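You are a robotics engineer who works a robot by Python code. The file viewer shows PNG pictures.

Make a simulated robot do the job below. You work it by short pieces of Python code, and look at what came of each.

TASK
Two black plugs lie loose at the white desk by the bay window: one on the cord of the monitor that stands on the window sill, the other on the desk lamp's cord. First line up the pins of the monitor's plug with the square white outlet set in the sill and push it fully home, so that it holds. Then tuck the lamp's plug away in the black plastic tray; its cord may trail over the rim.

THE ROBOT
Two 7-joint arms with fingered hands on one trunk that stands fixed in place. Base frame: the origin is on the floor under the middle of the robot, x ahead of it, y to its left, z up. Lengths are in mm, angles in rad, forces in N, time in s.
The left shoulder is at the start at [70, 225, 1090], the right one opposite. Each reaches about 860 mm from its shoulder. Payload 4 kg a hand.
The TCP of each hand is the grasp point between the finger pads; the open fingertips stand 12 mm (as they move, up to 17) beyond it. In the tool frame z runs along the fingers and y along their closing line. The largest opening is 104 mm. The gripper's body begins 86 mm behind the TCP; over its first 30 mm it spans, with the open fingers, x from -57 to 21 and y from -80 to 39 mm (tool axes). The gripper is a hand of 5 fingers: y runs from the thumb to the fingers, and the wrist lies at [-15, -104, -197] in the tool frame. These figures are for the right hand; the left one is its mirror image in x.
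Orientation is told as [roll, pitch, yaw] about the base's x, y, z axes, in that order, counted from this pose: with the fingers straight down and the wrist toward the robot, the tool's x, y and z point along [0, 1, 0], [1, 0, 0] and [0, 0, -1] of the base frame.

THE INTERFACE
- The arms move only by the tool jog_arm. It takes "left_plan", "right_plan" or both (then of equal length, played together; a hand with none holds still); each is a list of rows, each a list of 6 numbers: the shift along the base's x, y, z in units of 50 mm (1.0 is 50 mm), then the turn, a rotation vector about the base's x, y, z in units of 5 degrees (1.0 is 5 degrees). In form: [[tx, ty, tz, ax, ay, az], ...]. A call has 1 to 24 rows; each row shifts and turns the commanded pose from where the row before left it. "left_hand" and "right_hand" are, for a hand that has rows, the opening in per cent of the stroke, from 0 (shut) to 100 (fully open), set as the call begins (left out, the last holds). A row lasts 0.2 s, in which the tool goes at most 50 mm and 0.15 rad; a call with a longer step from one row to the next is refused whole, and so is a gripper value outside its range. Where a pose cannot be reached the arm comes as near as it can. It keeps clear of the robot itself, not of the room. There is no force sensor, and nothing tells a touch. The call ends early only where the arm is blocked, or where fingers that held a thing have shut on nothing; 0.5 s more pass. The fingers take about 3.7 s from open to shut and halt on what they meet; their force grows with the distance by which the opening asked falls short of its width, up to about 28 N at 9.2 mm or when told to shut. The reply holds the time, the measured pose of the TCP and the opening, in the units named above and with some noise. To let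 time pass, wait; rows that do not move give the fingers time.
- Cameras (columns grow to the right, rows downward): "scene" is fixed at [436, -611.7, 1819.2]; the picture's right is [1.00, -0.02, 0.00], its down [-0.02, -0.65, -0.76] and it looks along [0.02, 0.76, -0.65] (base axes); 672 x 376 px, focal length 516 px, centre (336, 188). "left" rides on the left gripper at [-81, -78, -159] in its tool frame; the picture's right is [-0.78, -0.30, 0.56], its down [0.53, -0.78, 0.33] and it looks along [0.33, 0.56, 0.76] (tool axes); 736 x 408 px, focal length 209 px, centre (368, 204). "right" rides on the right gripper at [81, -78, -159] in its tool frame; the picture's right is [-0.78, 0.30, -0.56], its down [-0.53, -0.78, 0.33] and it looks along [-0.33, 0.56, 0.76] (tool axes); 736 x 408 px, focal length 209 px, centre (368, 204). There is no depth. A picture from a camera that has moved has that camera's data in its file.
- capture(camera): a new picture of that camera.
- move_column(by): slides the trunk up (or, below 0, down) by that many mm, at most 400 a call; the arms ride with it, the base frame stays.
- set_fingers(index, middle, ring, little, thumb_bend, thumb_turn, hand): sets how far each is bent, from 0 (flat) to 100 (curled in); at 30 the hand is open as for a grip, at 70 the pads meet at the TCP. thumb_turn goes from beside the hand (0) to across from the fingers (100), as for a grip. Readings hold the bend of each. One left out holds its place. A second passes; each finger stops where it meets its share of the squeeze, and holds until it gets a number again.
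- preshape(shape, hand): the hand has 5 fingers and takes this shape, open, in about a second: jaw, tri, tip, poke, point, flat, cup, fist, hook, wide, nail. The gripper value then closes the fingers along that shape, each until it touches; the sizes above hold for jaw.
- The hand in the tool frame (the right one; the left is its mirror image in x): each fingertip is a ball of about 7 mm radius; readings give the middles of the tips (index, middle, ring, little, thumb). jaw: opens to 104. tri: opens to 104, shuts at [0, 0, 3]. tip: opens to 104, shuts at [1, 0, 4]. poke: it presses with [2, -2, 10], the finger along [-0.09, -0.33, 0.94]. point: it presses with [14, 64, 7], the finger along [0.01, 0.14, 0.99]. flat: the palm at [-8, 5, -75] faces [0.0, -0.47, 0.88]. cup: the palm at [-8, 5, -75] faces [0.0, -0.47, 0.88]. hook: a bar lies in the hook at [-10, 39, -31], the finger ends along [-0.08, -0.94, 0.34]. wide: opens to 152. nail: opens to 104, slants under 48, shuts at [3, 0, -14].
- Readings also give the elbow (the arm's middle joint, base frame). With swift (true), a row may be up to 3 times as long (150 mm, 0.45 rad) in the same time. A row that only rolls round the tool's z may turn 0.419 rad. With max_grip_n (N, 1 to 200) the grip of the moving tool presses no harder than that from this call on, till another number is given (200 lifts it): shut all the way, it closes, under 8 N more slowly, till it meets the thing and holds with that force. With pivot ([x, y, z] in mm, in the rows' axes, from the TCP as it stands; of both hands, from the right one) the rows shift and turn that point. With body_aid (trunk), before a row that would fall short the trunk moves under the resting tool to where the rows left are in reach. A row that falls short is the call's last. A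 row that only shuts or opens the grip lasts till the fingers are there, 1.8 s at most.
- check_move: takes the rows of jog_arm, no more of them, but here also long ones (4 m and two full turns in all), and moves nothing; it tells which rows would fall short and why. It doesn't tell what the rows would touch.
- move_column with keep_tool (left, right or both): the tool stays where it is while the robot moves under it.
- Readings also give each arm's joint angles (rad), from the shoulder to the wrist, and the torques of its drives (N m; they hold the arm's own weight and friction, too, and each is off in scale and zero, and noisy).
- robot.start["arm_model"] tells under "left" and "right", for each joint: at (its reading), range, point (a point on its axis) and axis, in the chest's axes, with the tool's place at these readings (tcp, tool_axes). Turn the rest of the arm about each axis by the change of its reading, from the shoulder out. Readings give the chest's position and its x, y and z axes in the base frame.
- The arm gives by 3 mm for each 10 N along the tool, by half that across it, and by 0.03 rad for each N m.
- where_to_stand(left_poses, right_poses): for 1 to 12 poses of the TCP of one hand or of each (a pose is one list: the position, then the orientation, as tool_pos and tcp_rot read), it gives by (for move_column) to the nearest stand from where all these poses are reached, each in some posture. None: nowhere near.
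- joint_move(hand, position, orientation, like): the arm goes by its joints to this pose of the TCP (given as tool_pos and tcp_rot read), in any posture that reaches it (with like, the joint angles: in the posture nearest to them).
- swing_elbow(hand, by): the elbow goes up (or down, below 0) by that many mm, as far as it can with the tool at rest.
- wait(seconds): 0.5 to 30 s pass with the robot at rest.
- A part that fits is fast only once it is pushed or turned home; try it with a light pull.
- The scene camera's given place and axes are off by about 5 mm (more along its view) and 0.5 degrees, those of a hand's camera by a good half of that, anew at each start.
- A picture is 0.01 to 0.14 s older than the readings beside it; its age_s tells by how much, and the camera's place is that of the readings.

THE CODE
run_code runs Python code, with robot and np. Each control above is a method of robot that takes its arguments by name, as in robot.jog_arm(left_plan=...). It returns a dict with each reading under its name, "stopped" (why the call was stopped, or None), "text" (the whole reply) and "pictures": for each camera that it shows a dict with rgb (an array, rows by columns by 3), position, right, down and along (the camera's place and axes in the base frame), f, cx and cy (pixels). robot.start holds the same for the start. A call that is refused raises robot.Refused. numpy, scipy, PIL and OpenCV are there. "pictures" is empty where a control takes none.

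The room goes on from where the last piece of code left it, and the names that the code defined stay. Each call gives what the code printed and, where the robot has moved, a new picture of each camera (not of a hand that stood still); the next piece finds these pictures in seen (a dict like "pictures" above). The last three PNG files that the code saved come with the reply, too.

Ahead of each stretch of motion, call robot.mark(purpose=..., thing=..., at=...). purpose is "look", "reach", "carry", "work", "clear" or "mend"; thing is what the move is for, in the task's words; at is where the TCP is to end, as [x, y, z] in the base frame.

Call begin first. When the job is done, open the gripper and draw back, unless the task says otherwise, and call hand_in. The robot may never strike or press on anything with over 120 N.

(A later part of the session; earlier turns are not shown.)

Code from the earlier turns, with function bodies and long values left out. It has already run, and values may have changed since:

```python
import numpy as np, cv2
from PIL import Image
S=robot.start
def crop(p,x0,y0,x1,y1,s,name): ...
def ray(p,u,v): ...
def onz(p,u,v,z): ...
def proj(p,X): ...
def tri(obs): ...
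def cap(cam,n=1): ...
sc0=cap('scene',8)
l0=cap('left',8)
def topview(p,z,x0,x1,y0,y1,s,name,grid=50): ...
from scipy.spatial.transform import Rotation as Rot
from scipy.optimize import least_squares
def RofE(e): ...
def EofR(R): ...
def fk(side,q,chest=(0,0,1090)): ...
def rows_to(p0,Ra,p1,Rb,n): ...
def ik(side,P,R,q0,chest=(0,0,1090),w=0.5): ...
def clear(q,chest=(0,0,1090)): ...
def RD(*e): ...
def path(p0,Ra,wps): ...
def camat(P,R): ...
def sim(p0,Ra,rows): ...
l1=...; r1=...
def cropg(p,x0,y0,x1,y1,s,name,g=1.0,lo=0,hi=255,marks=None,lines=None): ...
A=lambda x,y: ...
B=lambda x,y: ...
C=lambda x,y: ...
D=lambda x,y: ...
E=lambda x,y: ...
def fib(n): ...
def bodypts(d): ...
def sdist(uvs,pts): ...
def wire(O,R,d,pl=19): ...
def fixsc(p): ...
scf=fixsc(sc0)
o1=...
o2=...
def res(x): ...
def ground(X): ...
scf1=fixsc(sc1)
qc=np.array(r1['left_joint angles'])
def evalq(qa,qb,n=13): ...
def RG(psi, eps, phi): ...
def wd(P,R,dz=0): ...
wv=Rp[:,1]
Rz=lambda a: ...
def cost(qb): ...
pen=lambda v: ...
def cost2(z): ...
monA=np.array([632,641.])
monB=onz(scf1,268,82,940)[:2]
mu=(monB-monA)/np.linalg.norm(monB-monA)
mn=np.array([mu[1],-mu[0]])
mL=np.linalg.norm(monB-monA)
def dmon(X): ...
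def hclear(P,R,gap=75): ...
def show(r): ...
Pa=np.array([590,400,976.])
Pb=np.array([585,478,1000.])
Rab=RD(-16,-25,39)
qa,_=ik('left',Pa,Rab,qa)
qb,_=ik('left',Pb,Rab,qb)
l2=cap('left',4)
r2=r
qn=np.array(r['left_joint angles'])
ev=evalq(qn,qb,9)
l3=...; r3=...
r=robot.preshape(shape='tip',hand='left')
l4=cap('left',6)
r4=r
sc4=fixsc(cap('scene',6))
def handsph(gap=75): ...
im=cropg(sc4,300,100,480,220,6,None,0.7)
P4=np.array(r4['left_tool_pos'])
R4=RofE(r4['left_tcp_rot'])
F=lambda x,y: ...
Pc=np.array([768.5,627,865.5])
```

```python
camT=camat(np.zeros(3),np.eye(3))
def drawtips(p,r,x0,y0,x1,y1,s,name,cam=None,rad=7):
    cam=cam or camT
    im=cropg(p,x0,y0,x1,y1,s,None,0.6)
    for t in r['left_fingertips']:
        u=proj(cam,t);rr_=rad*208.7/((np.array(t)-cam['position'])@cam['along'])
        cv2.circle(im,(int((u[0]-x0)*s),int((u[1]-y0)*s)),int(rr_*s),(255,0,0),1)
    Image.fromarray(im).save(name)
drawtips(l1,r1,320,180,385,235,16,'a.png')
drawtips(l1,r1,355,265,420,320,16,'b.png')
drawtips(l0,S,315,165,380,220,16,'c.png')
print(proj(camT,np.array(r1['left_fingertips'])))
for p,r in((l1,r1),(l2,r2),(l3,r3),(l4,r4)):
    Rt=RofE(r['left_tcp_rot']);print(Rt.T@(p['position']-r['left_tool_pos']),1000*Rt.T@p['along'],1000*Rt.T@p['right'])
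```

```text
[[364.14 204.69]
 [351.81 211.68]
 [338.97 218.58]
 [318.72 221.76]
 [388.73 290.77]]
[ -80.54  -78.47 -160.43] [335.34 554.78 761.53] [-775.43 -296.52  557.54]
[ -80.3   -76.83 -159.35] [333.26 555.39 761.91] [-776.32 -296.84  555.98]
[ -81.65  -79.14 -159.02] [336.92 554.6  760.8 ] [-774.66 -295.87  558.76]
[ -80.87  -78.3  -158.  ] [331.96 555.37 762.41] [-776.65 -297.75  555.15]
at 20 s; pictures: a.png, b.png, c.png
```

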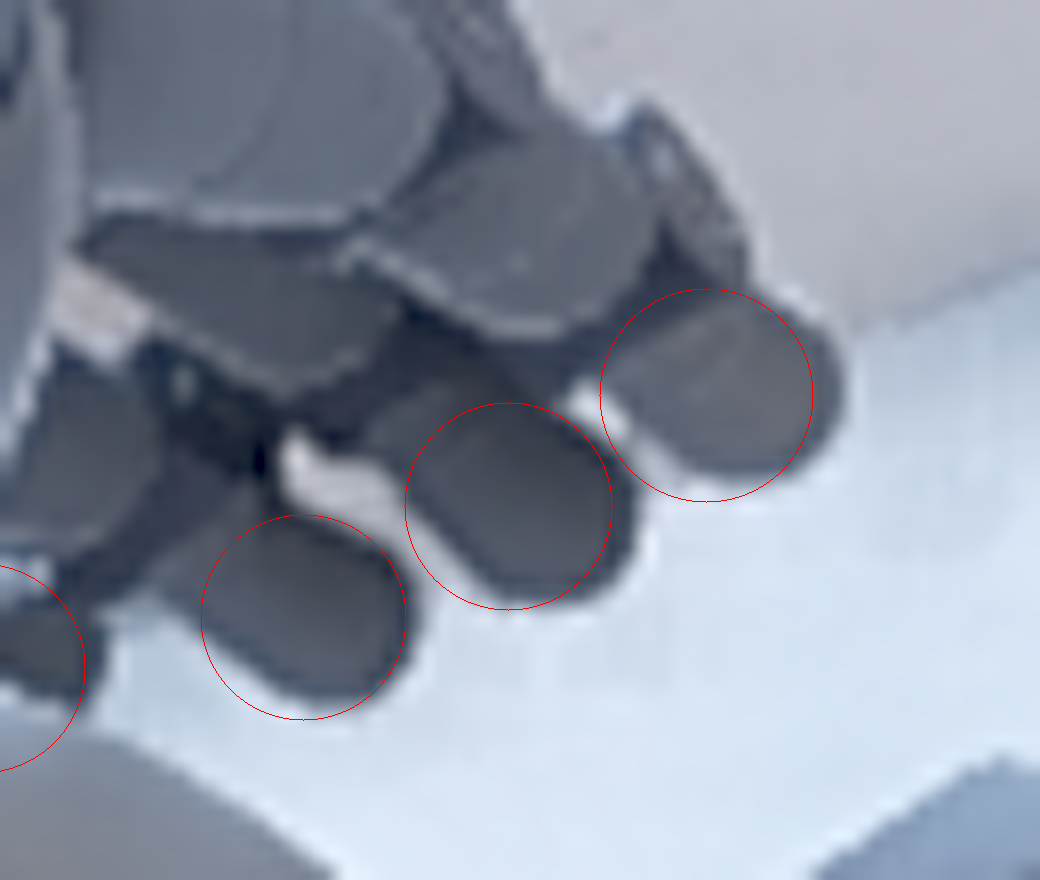

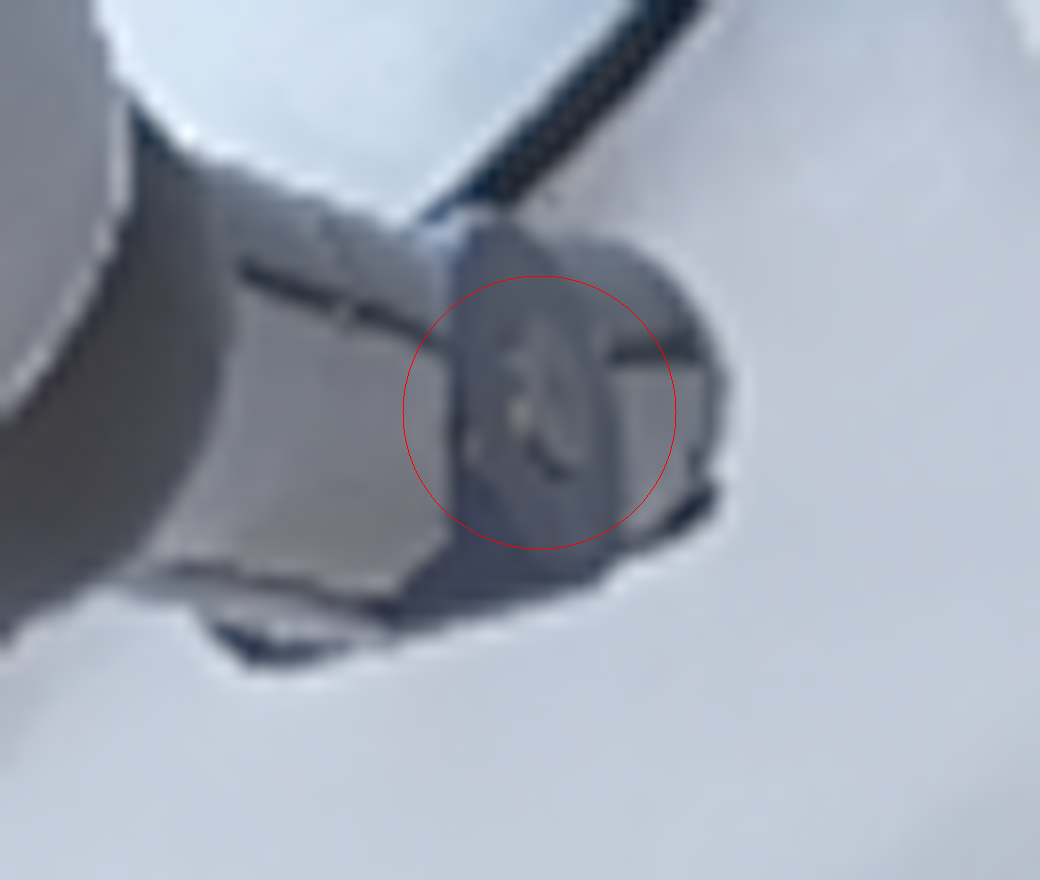

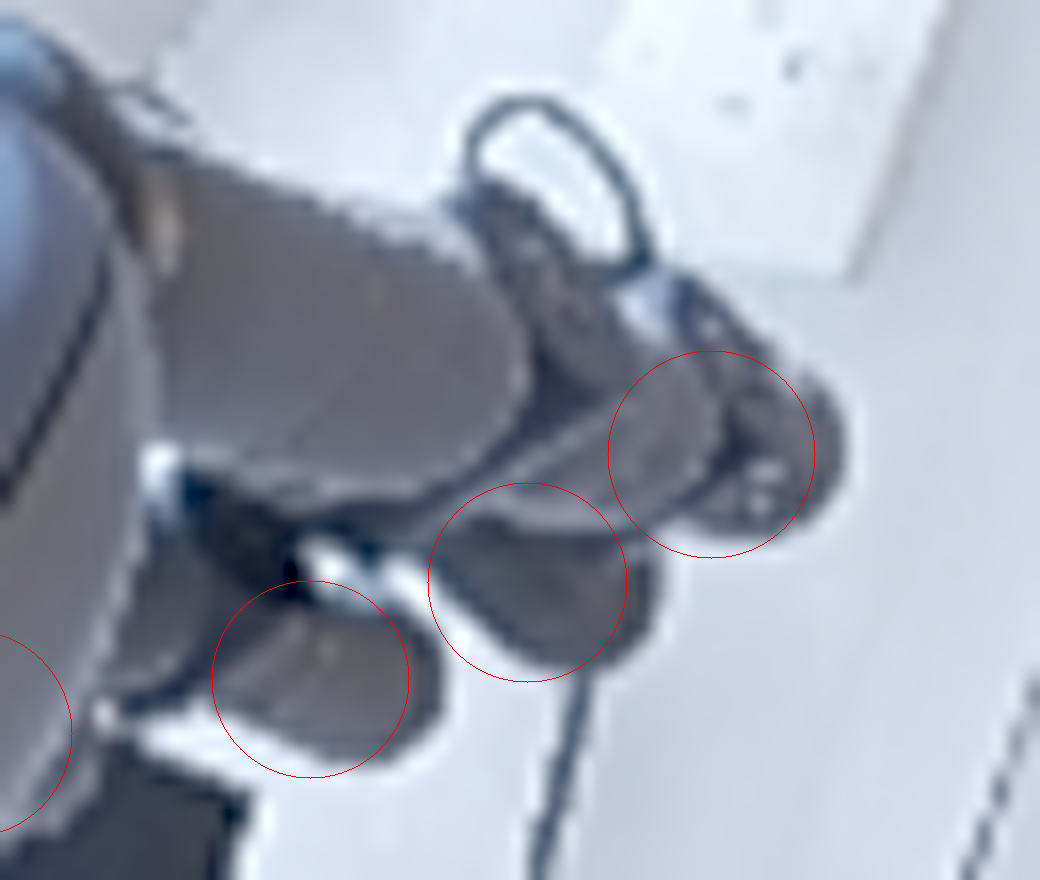

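```python
Ms=[];Ts=[]
for p,r_ in((l0,S),(l1,r1),(l2,r2),(l3,r3),(l4,r4)):
    Rt=RofE(r_['left_tcp_rot']);Ms.append(Rt.T@np.c_[p['right'],p['down'],p['along']]);Ts.append(Rt.T@(p['position']-r_['left_tool_pos']))
MC=Rot.from_matrix(Ms).mean().as_matrix();TC=np.array([-81,-78.2,-159.2]);print(np.mean(Ts,0),MC.T*100)
def toolof(p):
    R=Rot.from_matrix(np.c_[p['right'],p['down'],p['along']]).as_matrix()@MC.T
    return p['position']-R@TC,R
def simc(p0,Ra,rows,gap=55):
    p=np.array(p0,float);R=Ra.copy();out=[]
    for r_ in rows:
        p=p+np.array(r_[:3])*50;R=Rot.from_rotvec(np.radians(np.array(r_[3:])*5)).as_matrix()@R
        out.append(hclear(p,R,gap)+(round(wd(p,R,-59)),))
    return np.array(out)
cmdP,cmdR=toolof(l4);print(cmdP,np.degrees(EofR(cmdR)))
wps=[((675,510,925),RG(55,17,-26),4),((742,562,910),RG(68,10,-35),4),((768,610,902),RG(75,6,-40),4)]
rows=path(cmdP,cmdR,wps);ck=simc(cmdP,cmdR,rows,80);print(ck.T)
t=robot.check_move(left_plan=rows+rows_to(np.array(wps[-1][0]),wps[-1][1],(765,627,868),RG(75,5,-40),3))['text'];print(t)
if t.startswith('every') and ck[:,0].min()>20:
    r=robot.jog_arm(left_plan=rows,left_hand=54);show(r)
    cmdP=np.array(wps[-1][0],float);cmdR=wps[-1][1]
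    l5=cap('left',3);r5=r;sc5=cap('scene',3);print(toolof(l5)[0],np.degrees(EofR(toolof(l5)[1])))
    cropg(l5,330,180,520,330,6,'a.png',0.7)
    cropg(sc5,350,100,480,200,8,'b.png',0.7)
```

```text
[ -81.02  -78.25 -159.26] [[-77.6  -29.68  55.66]
 [ 53.5  -77.71  33.15]
 [ 33.41  55.5   76.18]]
[586.41 478.12 940.19] [-16.52 -25.06  39.28]
[[105.3  88.3  73.4  61.5  48.7  39.5  36.   37.1  33.4  29.9  27.4  24.4]
 [105.8 103.5  67.4  65.4  62.9  60.6  58.4  56.2  55.1  53.9  52.8  51.7]
 [418.  442.  467.  491.  512.  532.  553.  573.  584.  595.  606.  617. ]]
every row is in reach
left fingertips at the last pose, as now bent (base frame): [[780.0, 682.0, 870.0], [726.0, 630.0, 898.0], [709.0, 632.0, 893.0], [695.0, 634.0, 891.0], [749.0, 570.0, 861.0]]
{'stopped': None, 'clock': 25.0, 'left_tool_pos': [766.2, 609.7, 900.8], 'left_tcp_rot': [-0.693, -0.108, 1.305], 'left_finger_gap': 54.7, 'left_shape': 'tip', 'left_bend': [48.0, 93.0, 95.0, 96.0, 50.0, 100.0], 'left_fingertips': [[-0.2, 35.5, 4.1], [8.8, -4.1, -47.7], [25.0, -7.5, -54.9], [36.3, -7.3, -62.4], [0.5, -35.8, 2.5]], 'left_joint angles': [1.203, 0.686, -0.387, 0.712, 0.276, -0.939, 1.269], 'left_joint torques': [22.34, 7.03, 2.85, 6.33, -0.33, 0.79, -0.08], 'left_elbow': [319.7, 428.3, 953.4], "left joints allow a turn about the tool's z of": [0.698, -0.349], 'chest position': [-0.1, -0.4, 1031.3]}
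[766.52 608.88 900.95] [-39.64  -6.29  74.73]
at 25 s; pictures: scene, left, a.png, b.png
```

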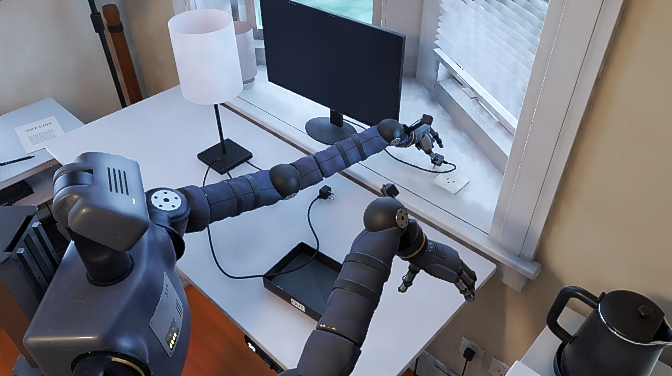

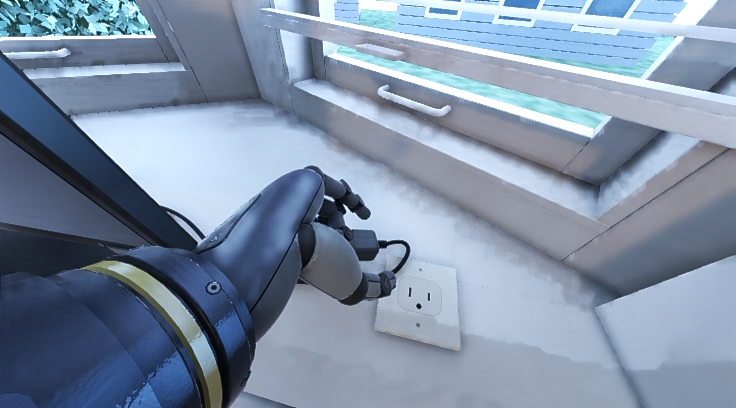

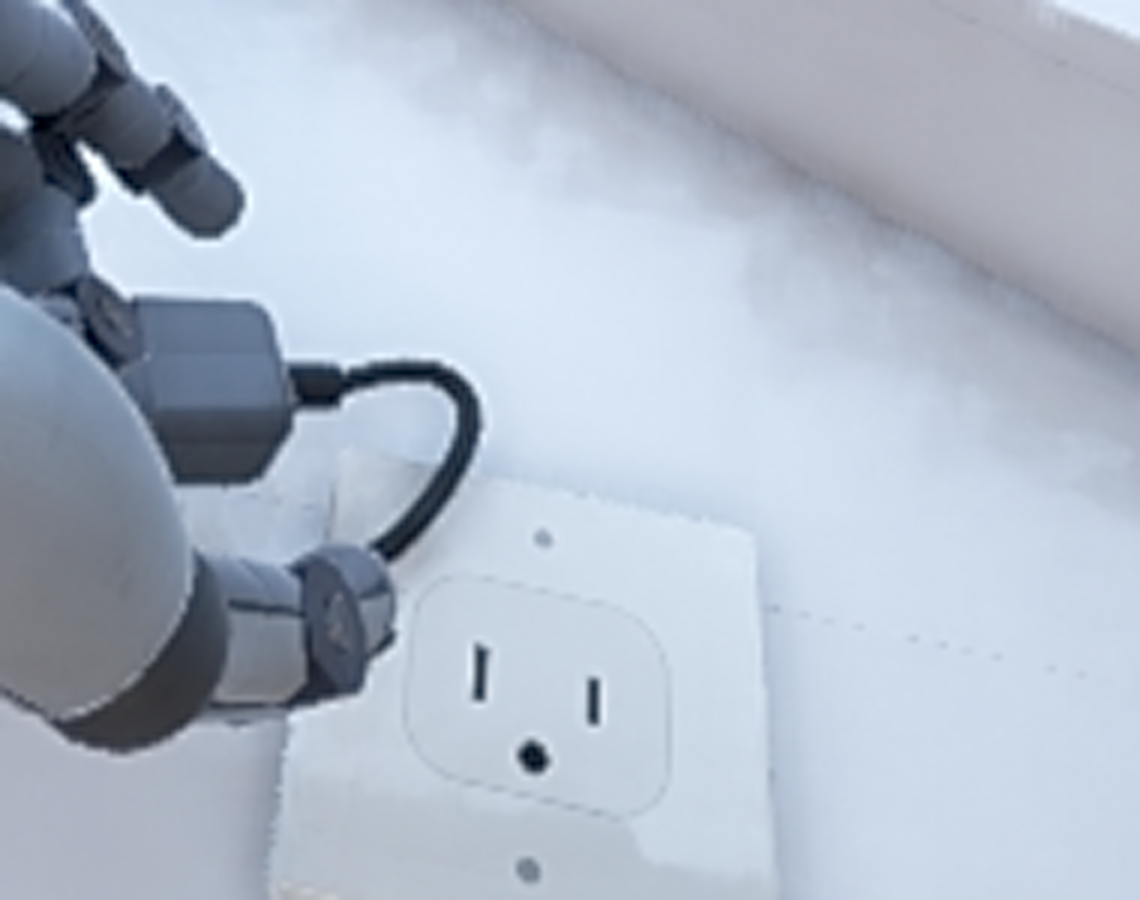

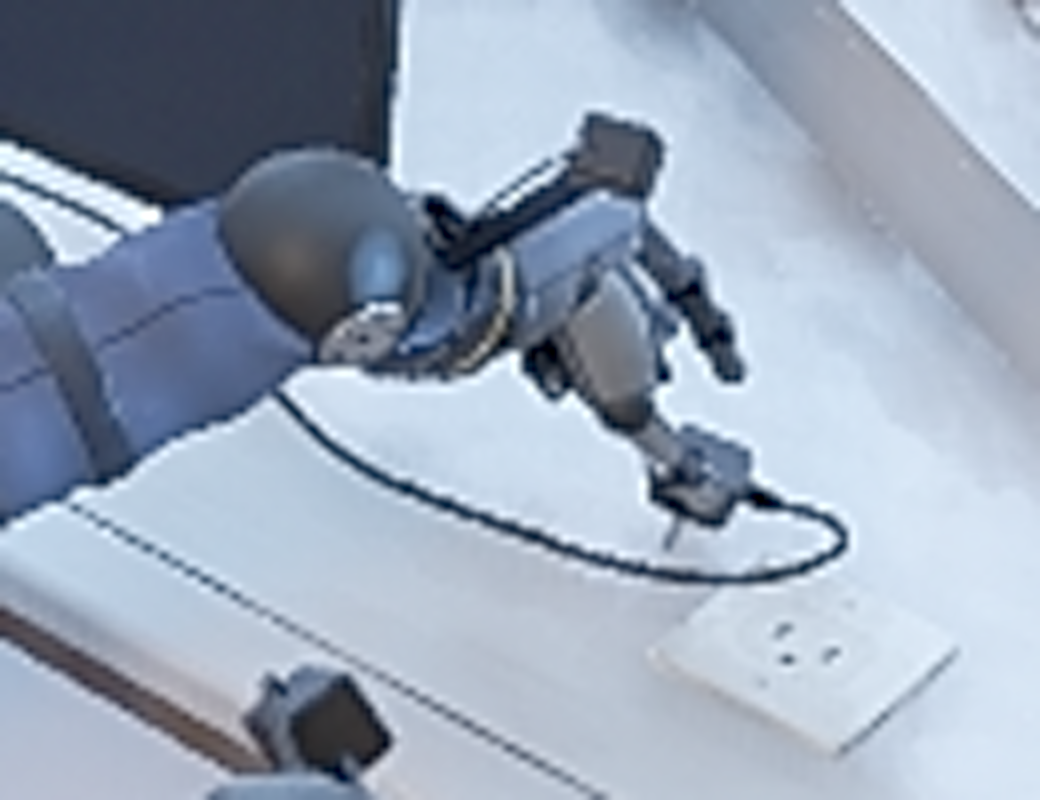

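```python
def gray(p): return p['rgb'].astype(float).mean(2)
def blob(p,uv,rad):
    g=gray(p);uv=np.array(uv,float)
    for it in range(4):
        x0,y0=int(uv[0]-rad-2),int(uv[1]-rad-2);n=int(2*rad+5)
        w=g[y0:y0+n,x0:x0+n];Y,X=np.mgrid[y0:y0+n,x0:x0+n]+.5
        m=np.hypot(X-uv[0],Y-uv[1])<=rad;bg=np.median(w)
        d=np.clip(bg-w,0,None)*m;d=np.clip(d-0.15*d.max(),0,None)
        uv=np.array([(d*X).sum(),(d*Y).sum()])/d.sum()
    return uv
G=lambda x,y:(330+x/6,180+y/6)
feat={'sL':[(l1,D(324,494),4.5),(l5,G(480,672),6),(l0,C(412,424)[1:],2),(sc0,B(447,621)[1:],1.9)],
 'sR':[(l1,D(483,392),4.5),(l5,G(594,701),6),(l0,C(447,332)[1:],1.8),(sc0,B(543,669)[1:],2)],
 'ea':[(l1,D(447,510),4),(l5,G(533,757),5),(l0,C(473,386)[1:],1.8),(sc0,B(454,680)[1:],1.7)],
 'nS':[(l1,D(521,617),3),(l5,G(528,870),4)],'fS':[(l1,D(312,301),2.5),(l5,G(543,538),3)]}
obs={k:[(p,blob(p,uv,rd),0.25) for p,uv,rd in v] for k,v in feat.items()}
for k in('sL','sR','ea'):
    X=tri([(p,*uv) for p,uv,_ in obs[k][:3]])[0]
    for p in (l2,l3): obs[k].append((p,blob(p,proj(p,X),2.2),0.35))
obs['mon']=[(sc0,np.array([380+440/30,120+515/30]),.5),(l0,np.array([315+480/30,200+435/30]),.5)]
obs['lp']=[(sc0,np.array([300+450/18,170+400/18]),.6),(l0,np.array([398+400/20,258+462/20]),.6)]
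obs['tr']=[(sc0,np.array([302,242.]),1),(l0,np.array([541,265.]),1)]
tipsobs=[(r1['left_fingertips'][0],(320+747/16,180+383/16)),(r1['left_fingertips'][1],(320+541/16,180+505/16)),(r1['left_fingertips'][2],(320+330/16,180+612/16)),
 (S['left_fingertips'][0],(315+752/16,165+443/16)),(S['left_fingertips'][1],(315+570/16,165+578/16)),(S['left_fingertips'][2],(315+355/16,165+675/16)),
 (r5['left_fingertips'][0],G(207,202)),(r1['left_fingertips'][4],(355+585/16,265+382/16)),(r5['left_fingertips'][4],G(343,598))]
sctips=[(l5,r5['left_fingertips'][0],(350+731/8,100+367/8)),(l1,r1['left_fingertips'][0],(340+803/8,100+392/8)),(l4,r4['left_fingertips'][4],(300+411/6,100+527/6))]
def adj(p,dl):
    M=Rot.from_matrix(np.c_[p['right'],p['down'],p['along']]).as_matrix();q=dict(p)
    q['position']=p['position']+M@dl[:3];M=M@Rot.from_rotvec(dl[3:]/1000).as_matrix()
    q['right'],q['down'],q['along']=M.T
    if p['f']>500:q['cx'],q['cy']=336.,188.
    return q
camT=dict(position=TC,right=MC[:,0],down=MC[:,1],along=MC[:,2],f=208.7,cx=368.,cy=204.)
def ba():
    keys=list(obs)
    def f(x):
        dh,ds=x[:6],x[6:12];out=[dh/[2,2,2.5,4,4,4],ds/[4,4,8,7,7,7]]
        for i,k in enumerate(keys):
            for p,uv,sg in obs[k]: out.append((proj(adj(p,ds if p['f']>500 else dh),x[12+3*i:15+3*i])-uv)/sg)
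        c=adj(camT,dh)
        for t,uv in tipsobs: out.append((proj(c,t)-uv)/.6)
        for p,t,uv in sctips:
            P,R=toolof(p);out.append((proj(adj(sc0,ds),P+R@t)-uv)/.6)
        return np.concatenate(out)
    x0=np.r_[np.zeros(12),np.concatenate([tri([(p,*uv) for p,uv,_ in obs[k]])[0] for k in keys])]
    s=least_squares(f,x0,loss='soft_l1');sd=np.sqrt(np.diag(np.linalg.inv(s.jac.T@s.jac)))
    print(s.cost,len(s.fun),np.abs(s.fun).max(),s.x[:12],sd[:15]);return s.x[:6],s.x[6:12],{k:s.x[12+3*i:15+3*i] for i,k in enumerate(keys)}
dh,ds,PT=ba();print(PT)
print('slots',np.linalg.norm(PT['sL']-PT['sR']),(PT['sL']+PT['sR'])/2,np.degrees(np.arctan2(*(PT['sR']-PT['sL'])[[1,0]])),'screws',np.linalg.norm(PT['nS']-PT['fS']),(PT['nS']+PT['fS'])/2,np.degrees(np.arctan2(*(PT['fS']-PT['nS'])[[1,0]])))
H=lambda p:adj(p,ds if p['f']>500 else dh)
cropg(l5,345,220,395,270,20,'a.png',0.6)
cropg(H(l5),0,50,260,300,4,'b.png',0.6,lines=[(np.r_[monA,938],np.r_[monA,1100]),(np.r_[monA,938],np.r_[monA+mu*100,938])]);
```

```text
15.710007925660245 92 1.7986484211555385 [-2.13  0.06 -3.8   1.28  0.76 -7.09  0.11  0.52  9.11 -1.49 -2.99  4.18] [0.48 0.48 1.09 1.45 1.7  4.8  3.72 3.72 7.1  2.73 2.65 4.93 0.7  0.52
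 0.67]
{'sL': array([790.99, 565.97, 838.42]), 'sR': array([804.91, 551.24, 839.27]), 'ea': array([789.28, 549.94, 839.2 ]), 'nS': array([776.88, 537.27, 839.3 ]), 'fS': array([818.2 , 578.91, 839.51]), 'mon': array([635.1 , 644.61, 937.1 ]), 'lp': array([426.91, 541.58, 817.04]), 'tr': array([364.02, 324.12, 836.13])}
slots 20.28239635862175 [797.95 558.61 838.84] -46.63591464342439 screws 58.66192179902837 [797.54 558.09 839.4 ] 45.22660469724463
at 25 s; pictures: a.png, b.png
```

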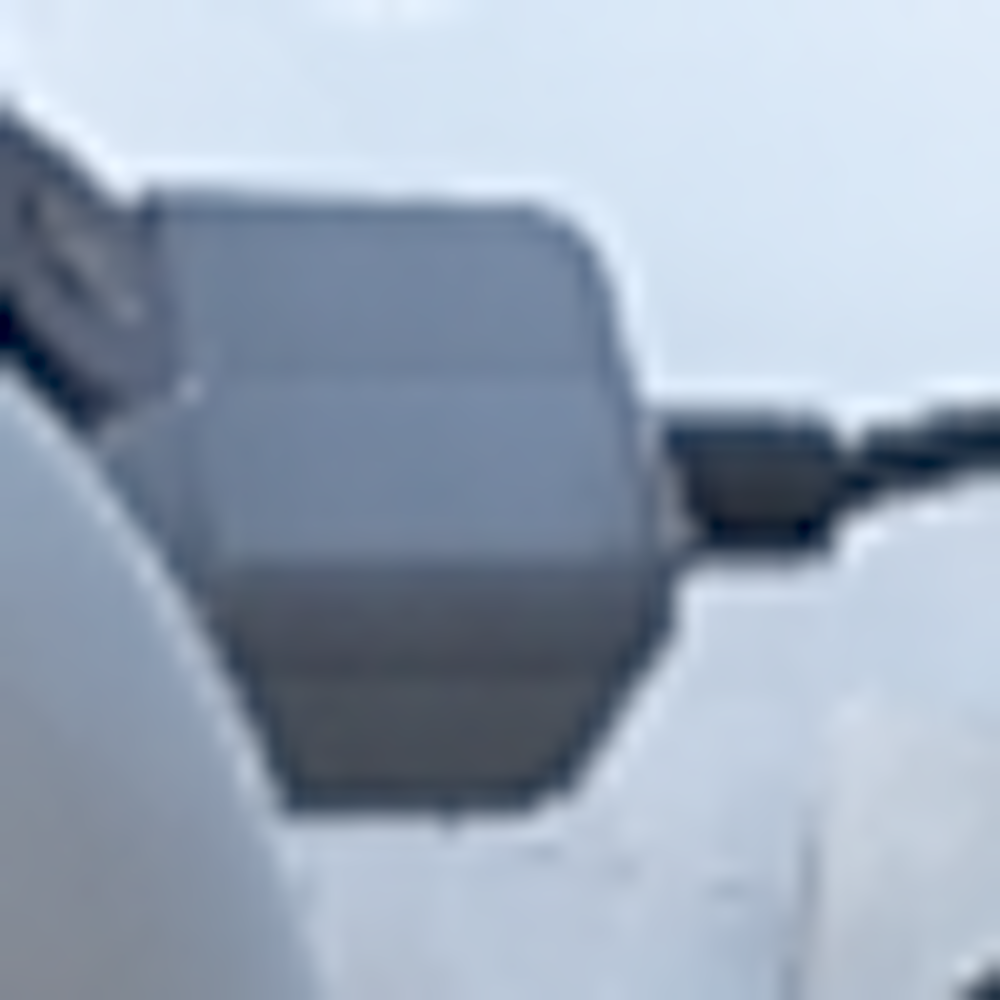

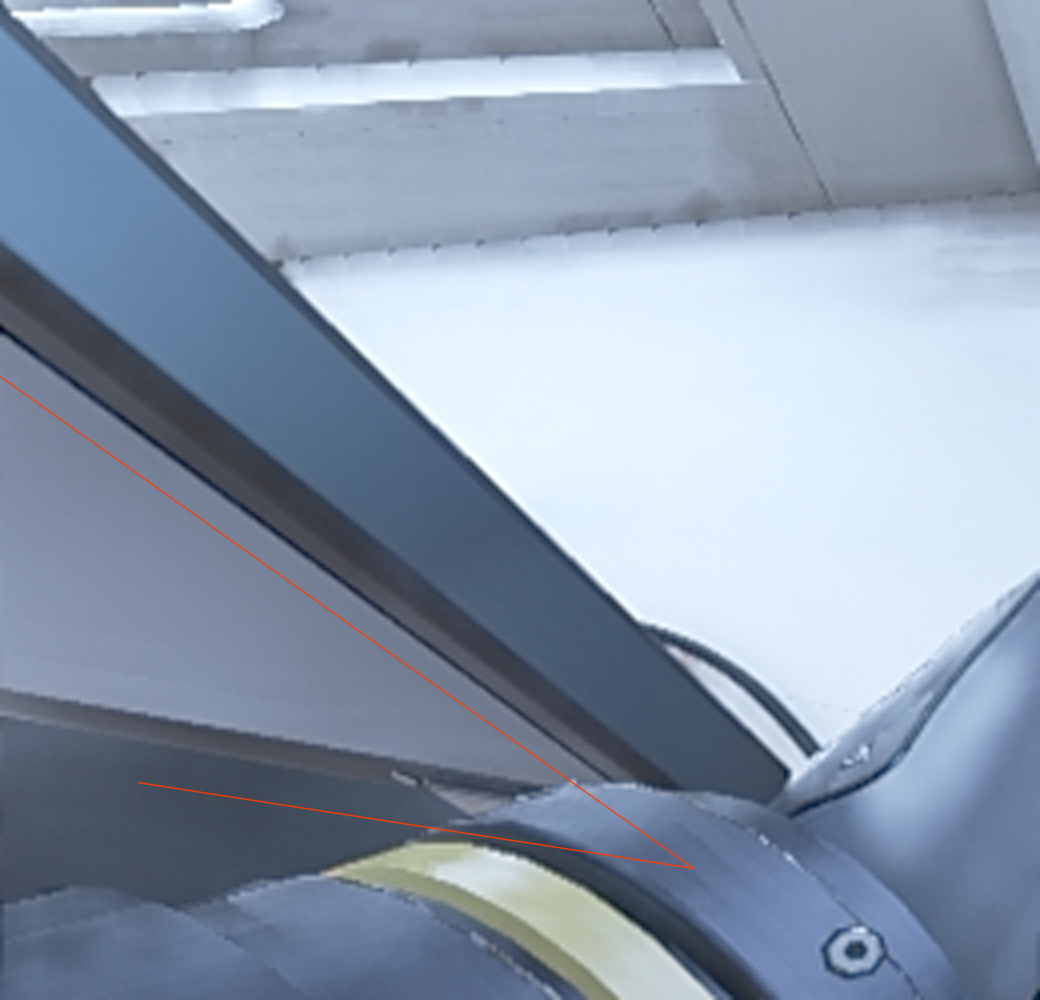

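```python
monA=np.array([636,645.5])
OC=np.array([797.7,558.3,839.3])
J=lambda x,y:(345+x/20,220+y/20)
o5=np.array([J(*a) for a in[(200,188),(350,194),(520,200),(580,230),(612,290),(640,390),(685,590),(670,645),(625,725),(575,797),(520,817),(400,815),(300,813)]])
h1,h4,h5,hs=H(l1),H(l4),H(l5),H(sc0)
def res(x):
    O=x[:3];R=Rot.from_euler('xyz',x[3:6]).as_matrix();d=x[6:10];pl=x[10]
    W=bodypts(d)@R.T+O
    t1=O+R@[0,-x[13],-pl];t2=O+R@[0,x[13],-pl]
    m=O+R@[0,-x[13],-pl+15];u0,u1=proj(h1,t1),proj(h1,m);n=np.array([-(u1-u0)[1],(u1-u0)[0]]);n/=np.linalg.norm(n)
    e=O+R@[x[11],0,x[12]]
    return np.r_[sdist(proj(h1,W),o1)/.3,sdist(proj(hs,W),o2)/.4,sdist(proj(h5,W),o5)/.3,(proj(h1,t1)-E(650,882))/.3,(proj(h1,t2)-E(537,778))/.3,(proj(hs,t1)-B(214,456)[1:])/.4,
       (proj(h4,t1)-F(565,337)[1:])/.4,(proj(h4,t2)-F(535,326)[1:])/.4,(proj(h5,e)-J(835,485))/.5,
       (np.array(E(572,710))-u0)@n/.3,(proj(h1,e)-E(738,272))/.4,(proj(hs,e)-B(440,372)[1:])/.6,(t1[2]-t2[2])/.3,(pl-19)/2,(d[3]-4)/1,(x[13]-9.7)/.5]
s=least_squares(res,np.r_[767,630,851,0,0.3,-0.4,32,32,24,4,19,28,16,9.7]);x=s.x
print(x[:3],np.degrees(x[3:6]),x[6:],s.cost);print(np.sqrt(np.diag(np.linalg.inv(s.jac.T@s.jac))));print(s.fun)
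Op=x[:3];Rp=Rot.from_euler('xyz',x[3:6]).as_matrix();dims=x[6:10]
print('tip',Op+Rp@[0,0,-x[10]],'centre',Op+Rp@[0,0,dims[2]/2])
cropg(h1,360,215,410,265,20,'a.png',0.6,lines=wire(Op,Rp,dims,x[10]))
cropg(h5,345,220,395,270,20,'b.png',0.6,lines=wire(Op,Rp,dims,x[10]));
```

```text
[766.75 633.04 849.41] [ -0.38  15.04 -22.19] [32.48 30.82 23.6   4.76 18.64 30.04 14.01  9.66] 7.558022205840932
[0.22 0.29 0.4  0.01 0.01 0.01 0.41 0.58 0.62 0.6  0.56 0.5  0.73 0.34]
[ 0.34 -0.89 -0.23  0.59 -0.38 -1.35  0.34  0.22  0.41 -0.    0.11  0.29
 -0.09 -0.26  0.06 -0.58 -0.26 -0.11  0.1   0.02  0.58 -0.72 -0.5  -0.22
  0.17  0.58  0.22  0.07  0.38  0.35  0.19  0.14 -0.62  0.35  0.8   0.3
 -0.    0.47  0.37  0.43 -0.33 -0.99  0.45 -0.65 -0.24 -0.34 -0.06 -0.27
 -0.03  1.29 -0.04  0.38 -0.83  0.03  0.78  0.73 -0.69 -0.44 -0.37  0.41
 -0.18  0.76 -0.08]
tip [762.23 634.75 831.41] centre [769.62 631.95 860.8 ]
at 25 s; pictures: a.png, b.png
```

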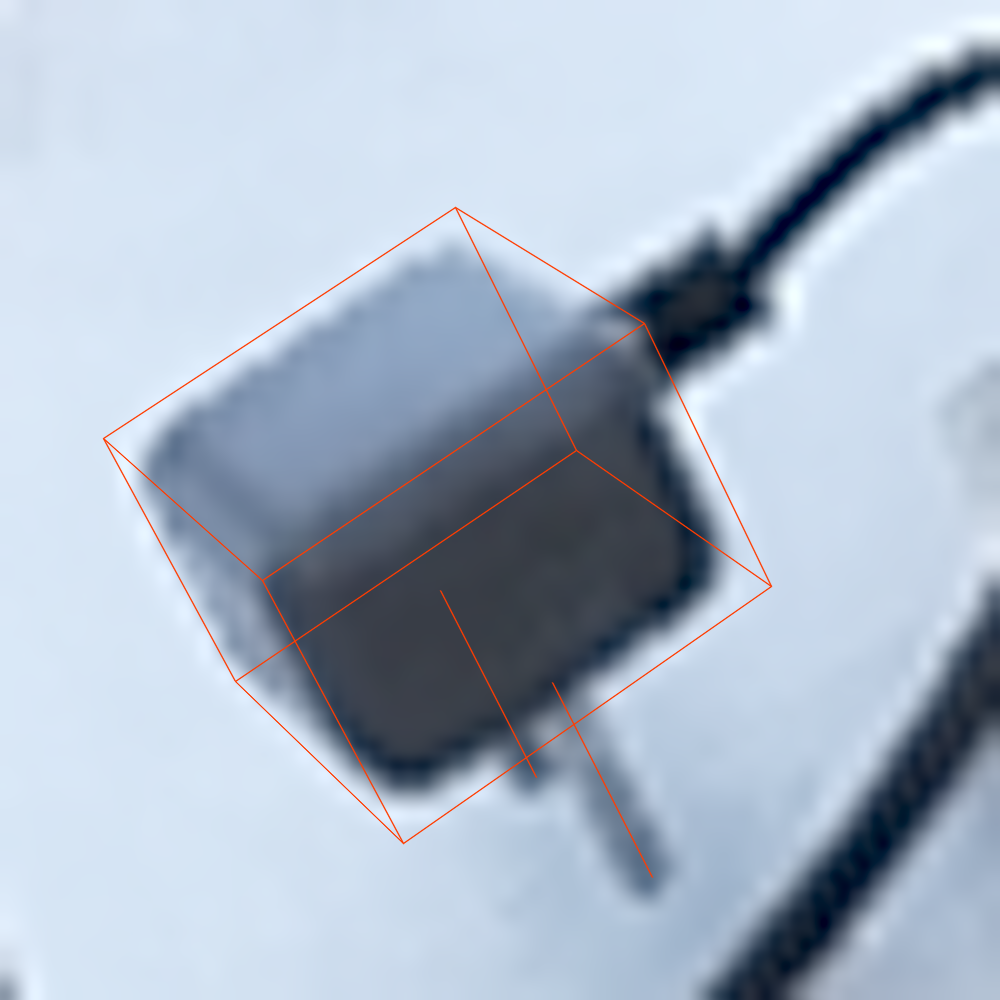

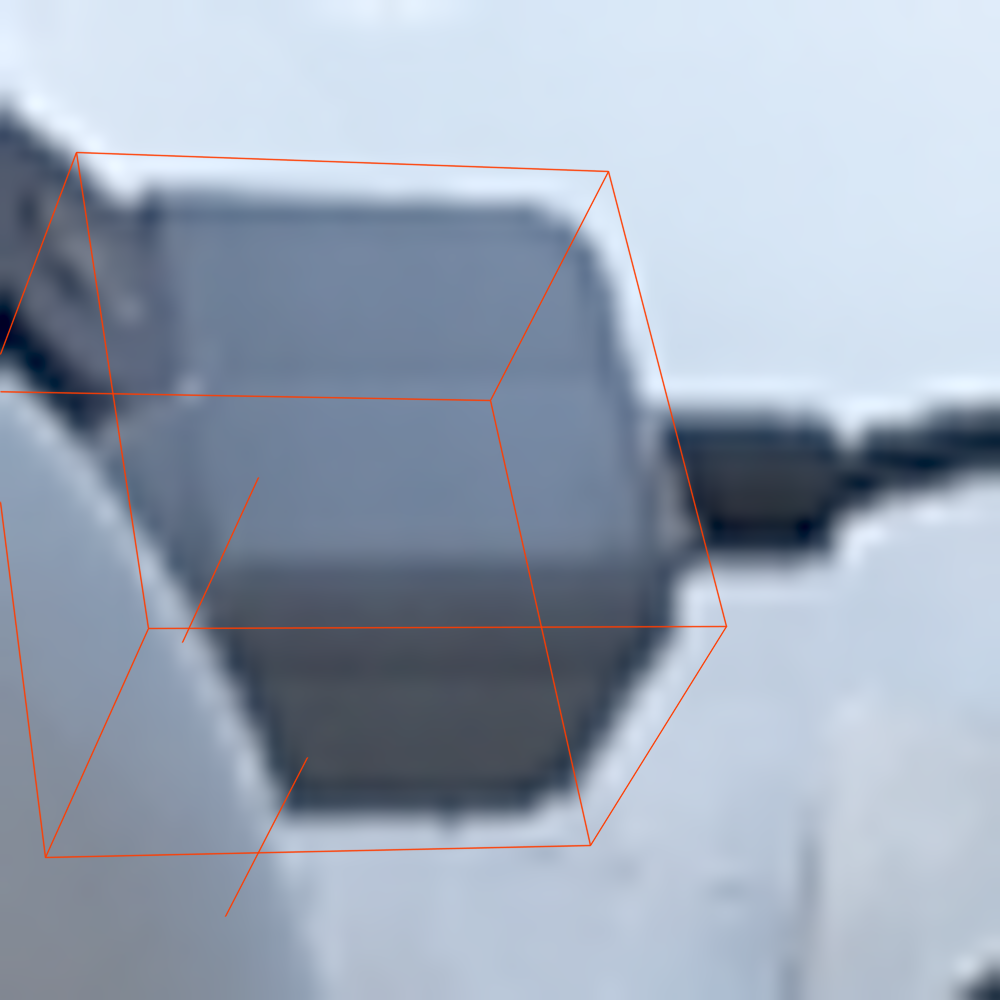

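```python
ZS=831.2
def ground(X): return np.where(X[:,0]+X[:,1]>1085,832,801)
def now():
    p=cap('left',1);return toolof(p)
def go(wps,**kw):
    P,R=now();rows=path(P,R,wps)
    r=robot.jog_arm(left_plan=rows,**kw);return r
def brief(r):
    print(r['stopped'],r['left_tool_pos'],np.degrees(r['left_tcp_rot']),'gap',r['left_finger_gap'],r['left_bend'],r['left_fingertips'][0],r['left_fingertips'][4],'\n q',r['left_joint angles'],'tq',r['left_joint torques'],r['left_elbow'],r['chest position'])
Rg=RG(74,4,-43);Pg=Op+Rp@[0,0,13]-Rg@[0.2,0,3.4]
print(Pg,wd(Pg,Rg,-59),hclear(Pg,Rg,55))
P,R=now();wps=[(Pg+[-2,-4,20],RG(74.5,5,-41.5),2),(Pg,Rg,3)]
print(simc(P,R,path(P,R,wps)).T)
robot.mark(purpose='reach',thing="monitor's plug",at=list(Pg))
r=go(wps);brief(r)
l6=cap('left',3);r6=r;sc6=cap('scene',2);print(toolof(l6)[0]-Pg)
P,R=toolof(l6)
print([Rp.T@(P+R@r['left_fingertips'][i]-Op) for i in(0,4)])
cropg(H(l6),330,180,520,350,6,'a.png',0.7,lines=wire(Op,Rp,dims),marks=[PT[k] for k in('sL','sR','ea','nS','fS')])
cropg(sc6,350,100,480,200,8,'b.png',0.7);
```

```text
[767.77 632.26 864.58] 628.5174129306666 (np.float64(16.1), np.float64(18.1))
[[ 16.5  11.1  11.6  13.   16.1]
 [ 47.   39.2  32.8  25.4  18.1]
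 [619.  624.  625.  627.  629. ]]
None [767.3, 632.7, 864.9] [-43.03  -3.61  74.03] gap 54.7 [48.0, 93.0, 95.0, 96.0, 50.0, 100.0] [-0.2, 35.5, 4.1] [0.5, -35.8, 2.5] 
 q [1.21, 0.677, -0.337, 0.529, 0.368, -0.763, 1.168] tq [22.8, 6.09, 2.5, 6.52, -0.18, 0.86, -0.08] [320.8, 427.4, 956.5] [0.5, 0.4, 1030.5]
[-0.09  0.42  0.59]
[array([-3.83, 35.65, 14.84]), array([  2.99, -35.3 ,  12.37])]
at 26 s; pictures: scene, left, a.png, b.png
```

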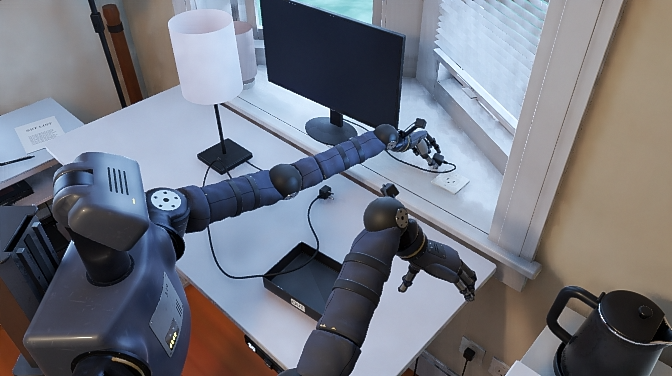

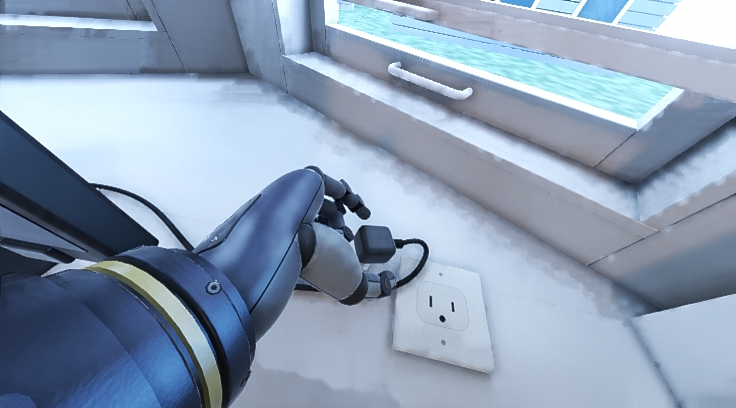

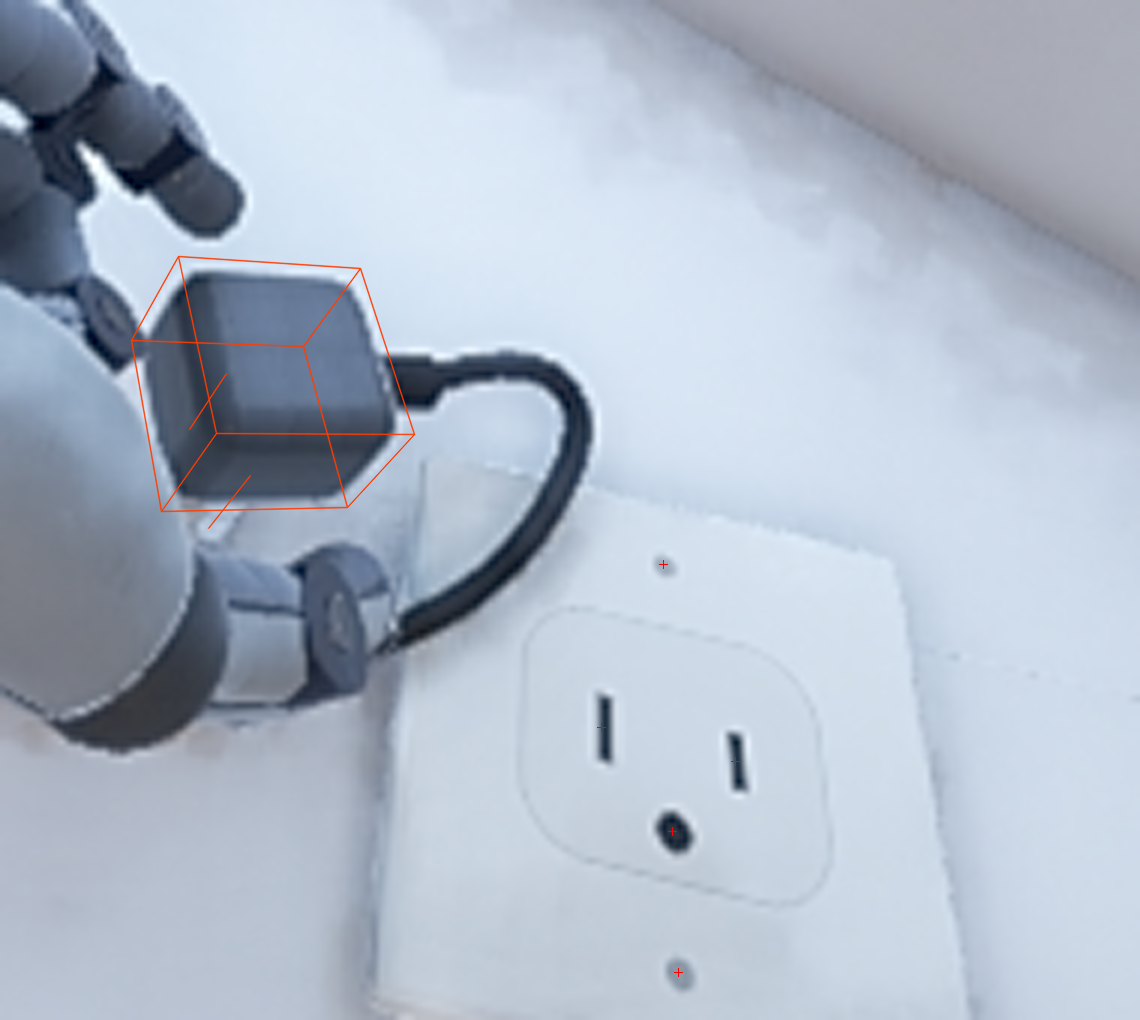

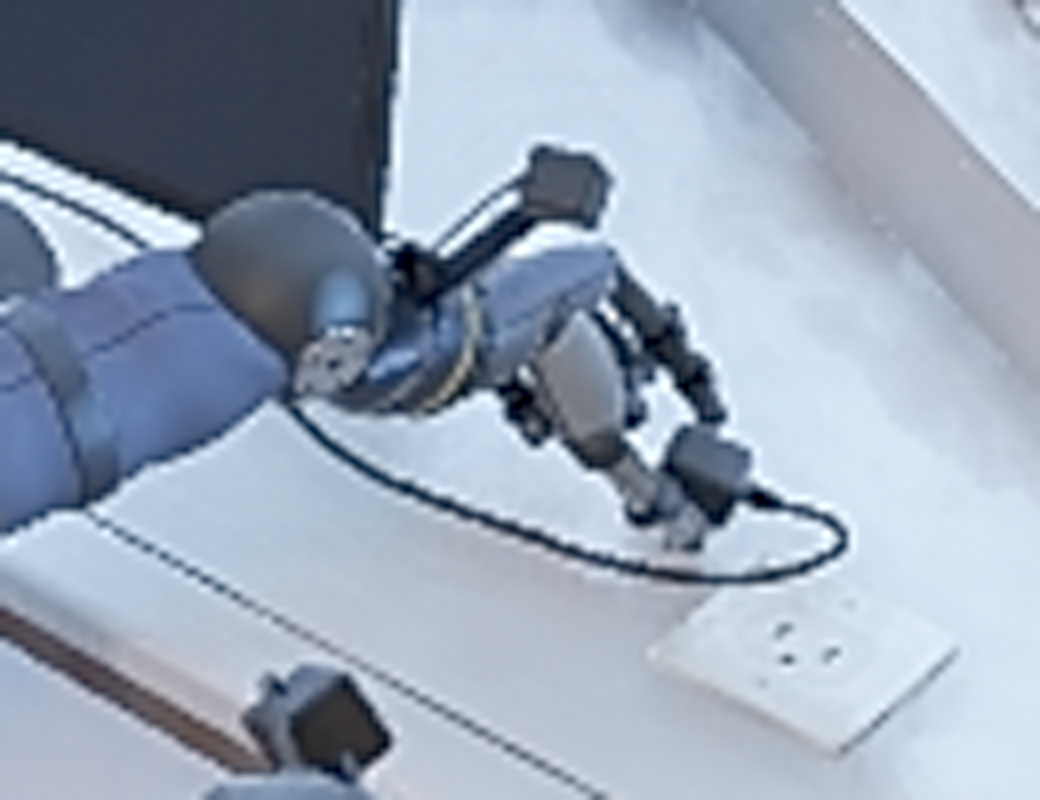

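```python
r=robot.jog_arm(left_plan=[[0]*6]*2,left_hand=0,max_grip_n=4);brief(r);print(r['text'])
l7=cap('left',3);r7=r;sc7=cap('scene',2)
P,R=toolof(l7)
print([Rp.T@(P+R@r['left_fingertips'][i]-Op) for i in(0,4)])
cropg(H(l7),330,190,440,310,8,'a.png',0.7,lines=wire(Op,Rp,dims))
cropg(sc7,390,120,480,200,12,'b.png',0.7);
```

```text
None [767.0, 632.9, 865.3] [-43.03  -3.61  74.03] gap 27.3 [60.0, 96.0, 98.0, 99.0, 58.0, 100.0] [-0.2, 18.7, 5.0] [0.2, -24.2, 3.1] 
 q [1.211, 0.679, -0.337, 0.531, 0.367, -0.764, 1.168] tq [22.16, 6.0, 2.61, 6.5, -0.16, 0.88, -0.11] [320.8, 427.4, 956.5] [0.4, 0.4, 1030.5]
clock: 28.2
left_tool_pos: [767.0, 632.9, 865.3]
left_tcp_rot: [-0.751, -0.063, 1.292]
left_finger_gap: 27.3
left_shape: tip
left_bend: [60.0, 96.0, 98.0, 99.0, 58.0, 100.0]
left_fingertips: [[-0.2, 18.7, 5.0], [9.1, -3.0, -52.8], [25.1, -6.4, -59.4], [36.2, -7.2, -65.9], [0.2, -24.2, 3.1]]
left_joint angles: [1.211, 0.679, -0.337, 0.531, 0.367, -0.764, 1.168]
left_joint torques: [22.16, 6.0, 2.61, 6.5, -0.16, 0.88, -0.11]
left_elbow: [320.8, 427.4, 956.5]
right_tool_pos: [631.3, 13.4, 1027.4]
right_tcp_rot: [0.0, -0.001, 0.001]
right_finger_gap: 103.7
right_shape: jaw
right_bend: [30.0, 30.0, 30.0, 30.0, 30.0, 97.0]
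right_fingertips: [[6.2, 58.1, 3.0], [-10.9, 59.1, 4.1], [-27.7, 58.8, 0.1], [-43.6, 57.5, -19.4], [-0.1, -59.3, 2.7]]
right_joint angles: [1.852, 0.166, -1.372, 1.241, -1.953, 1.576, -2.105]
right_joint torques: [19.15, 1.29, 6.25, -1.04, -0.83, -0.27, -0.02]
right_elbow: [386.1, -262.7, 1126.1]
left joints allow a turn about the tool's z of: [0.524, -0.175]
trunk travel left (down, up): [-525.0, 415.0]
chest position: [0.4, 0.4, 1030.5]
chest axes: [[1.0, 0.0, -0.0002], [0.0, 1.0, -0.0002], [0.0002, 0.0002, 1.0]]
[array([-1.51, 19.13, 13.94]), array([  1.85, -23.67,  12.95])]
at 28 s; pictures: scene, left, a.png, b.png
```

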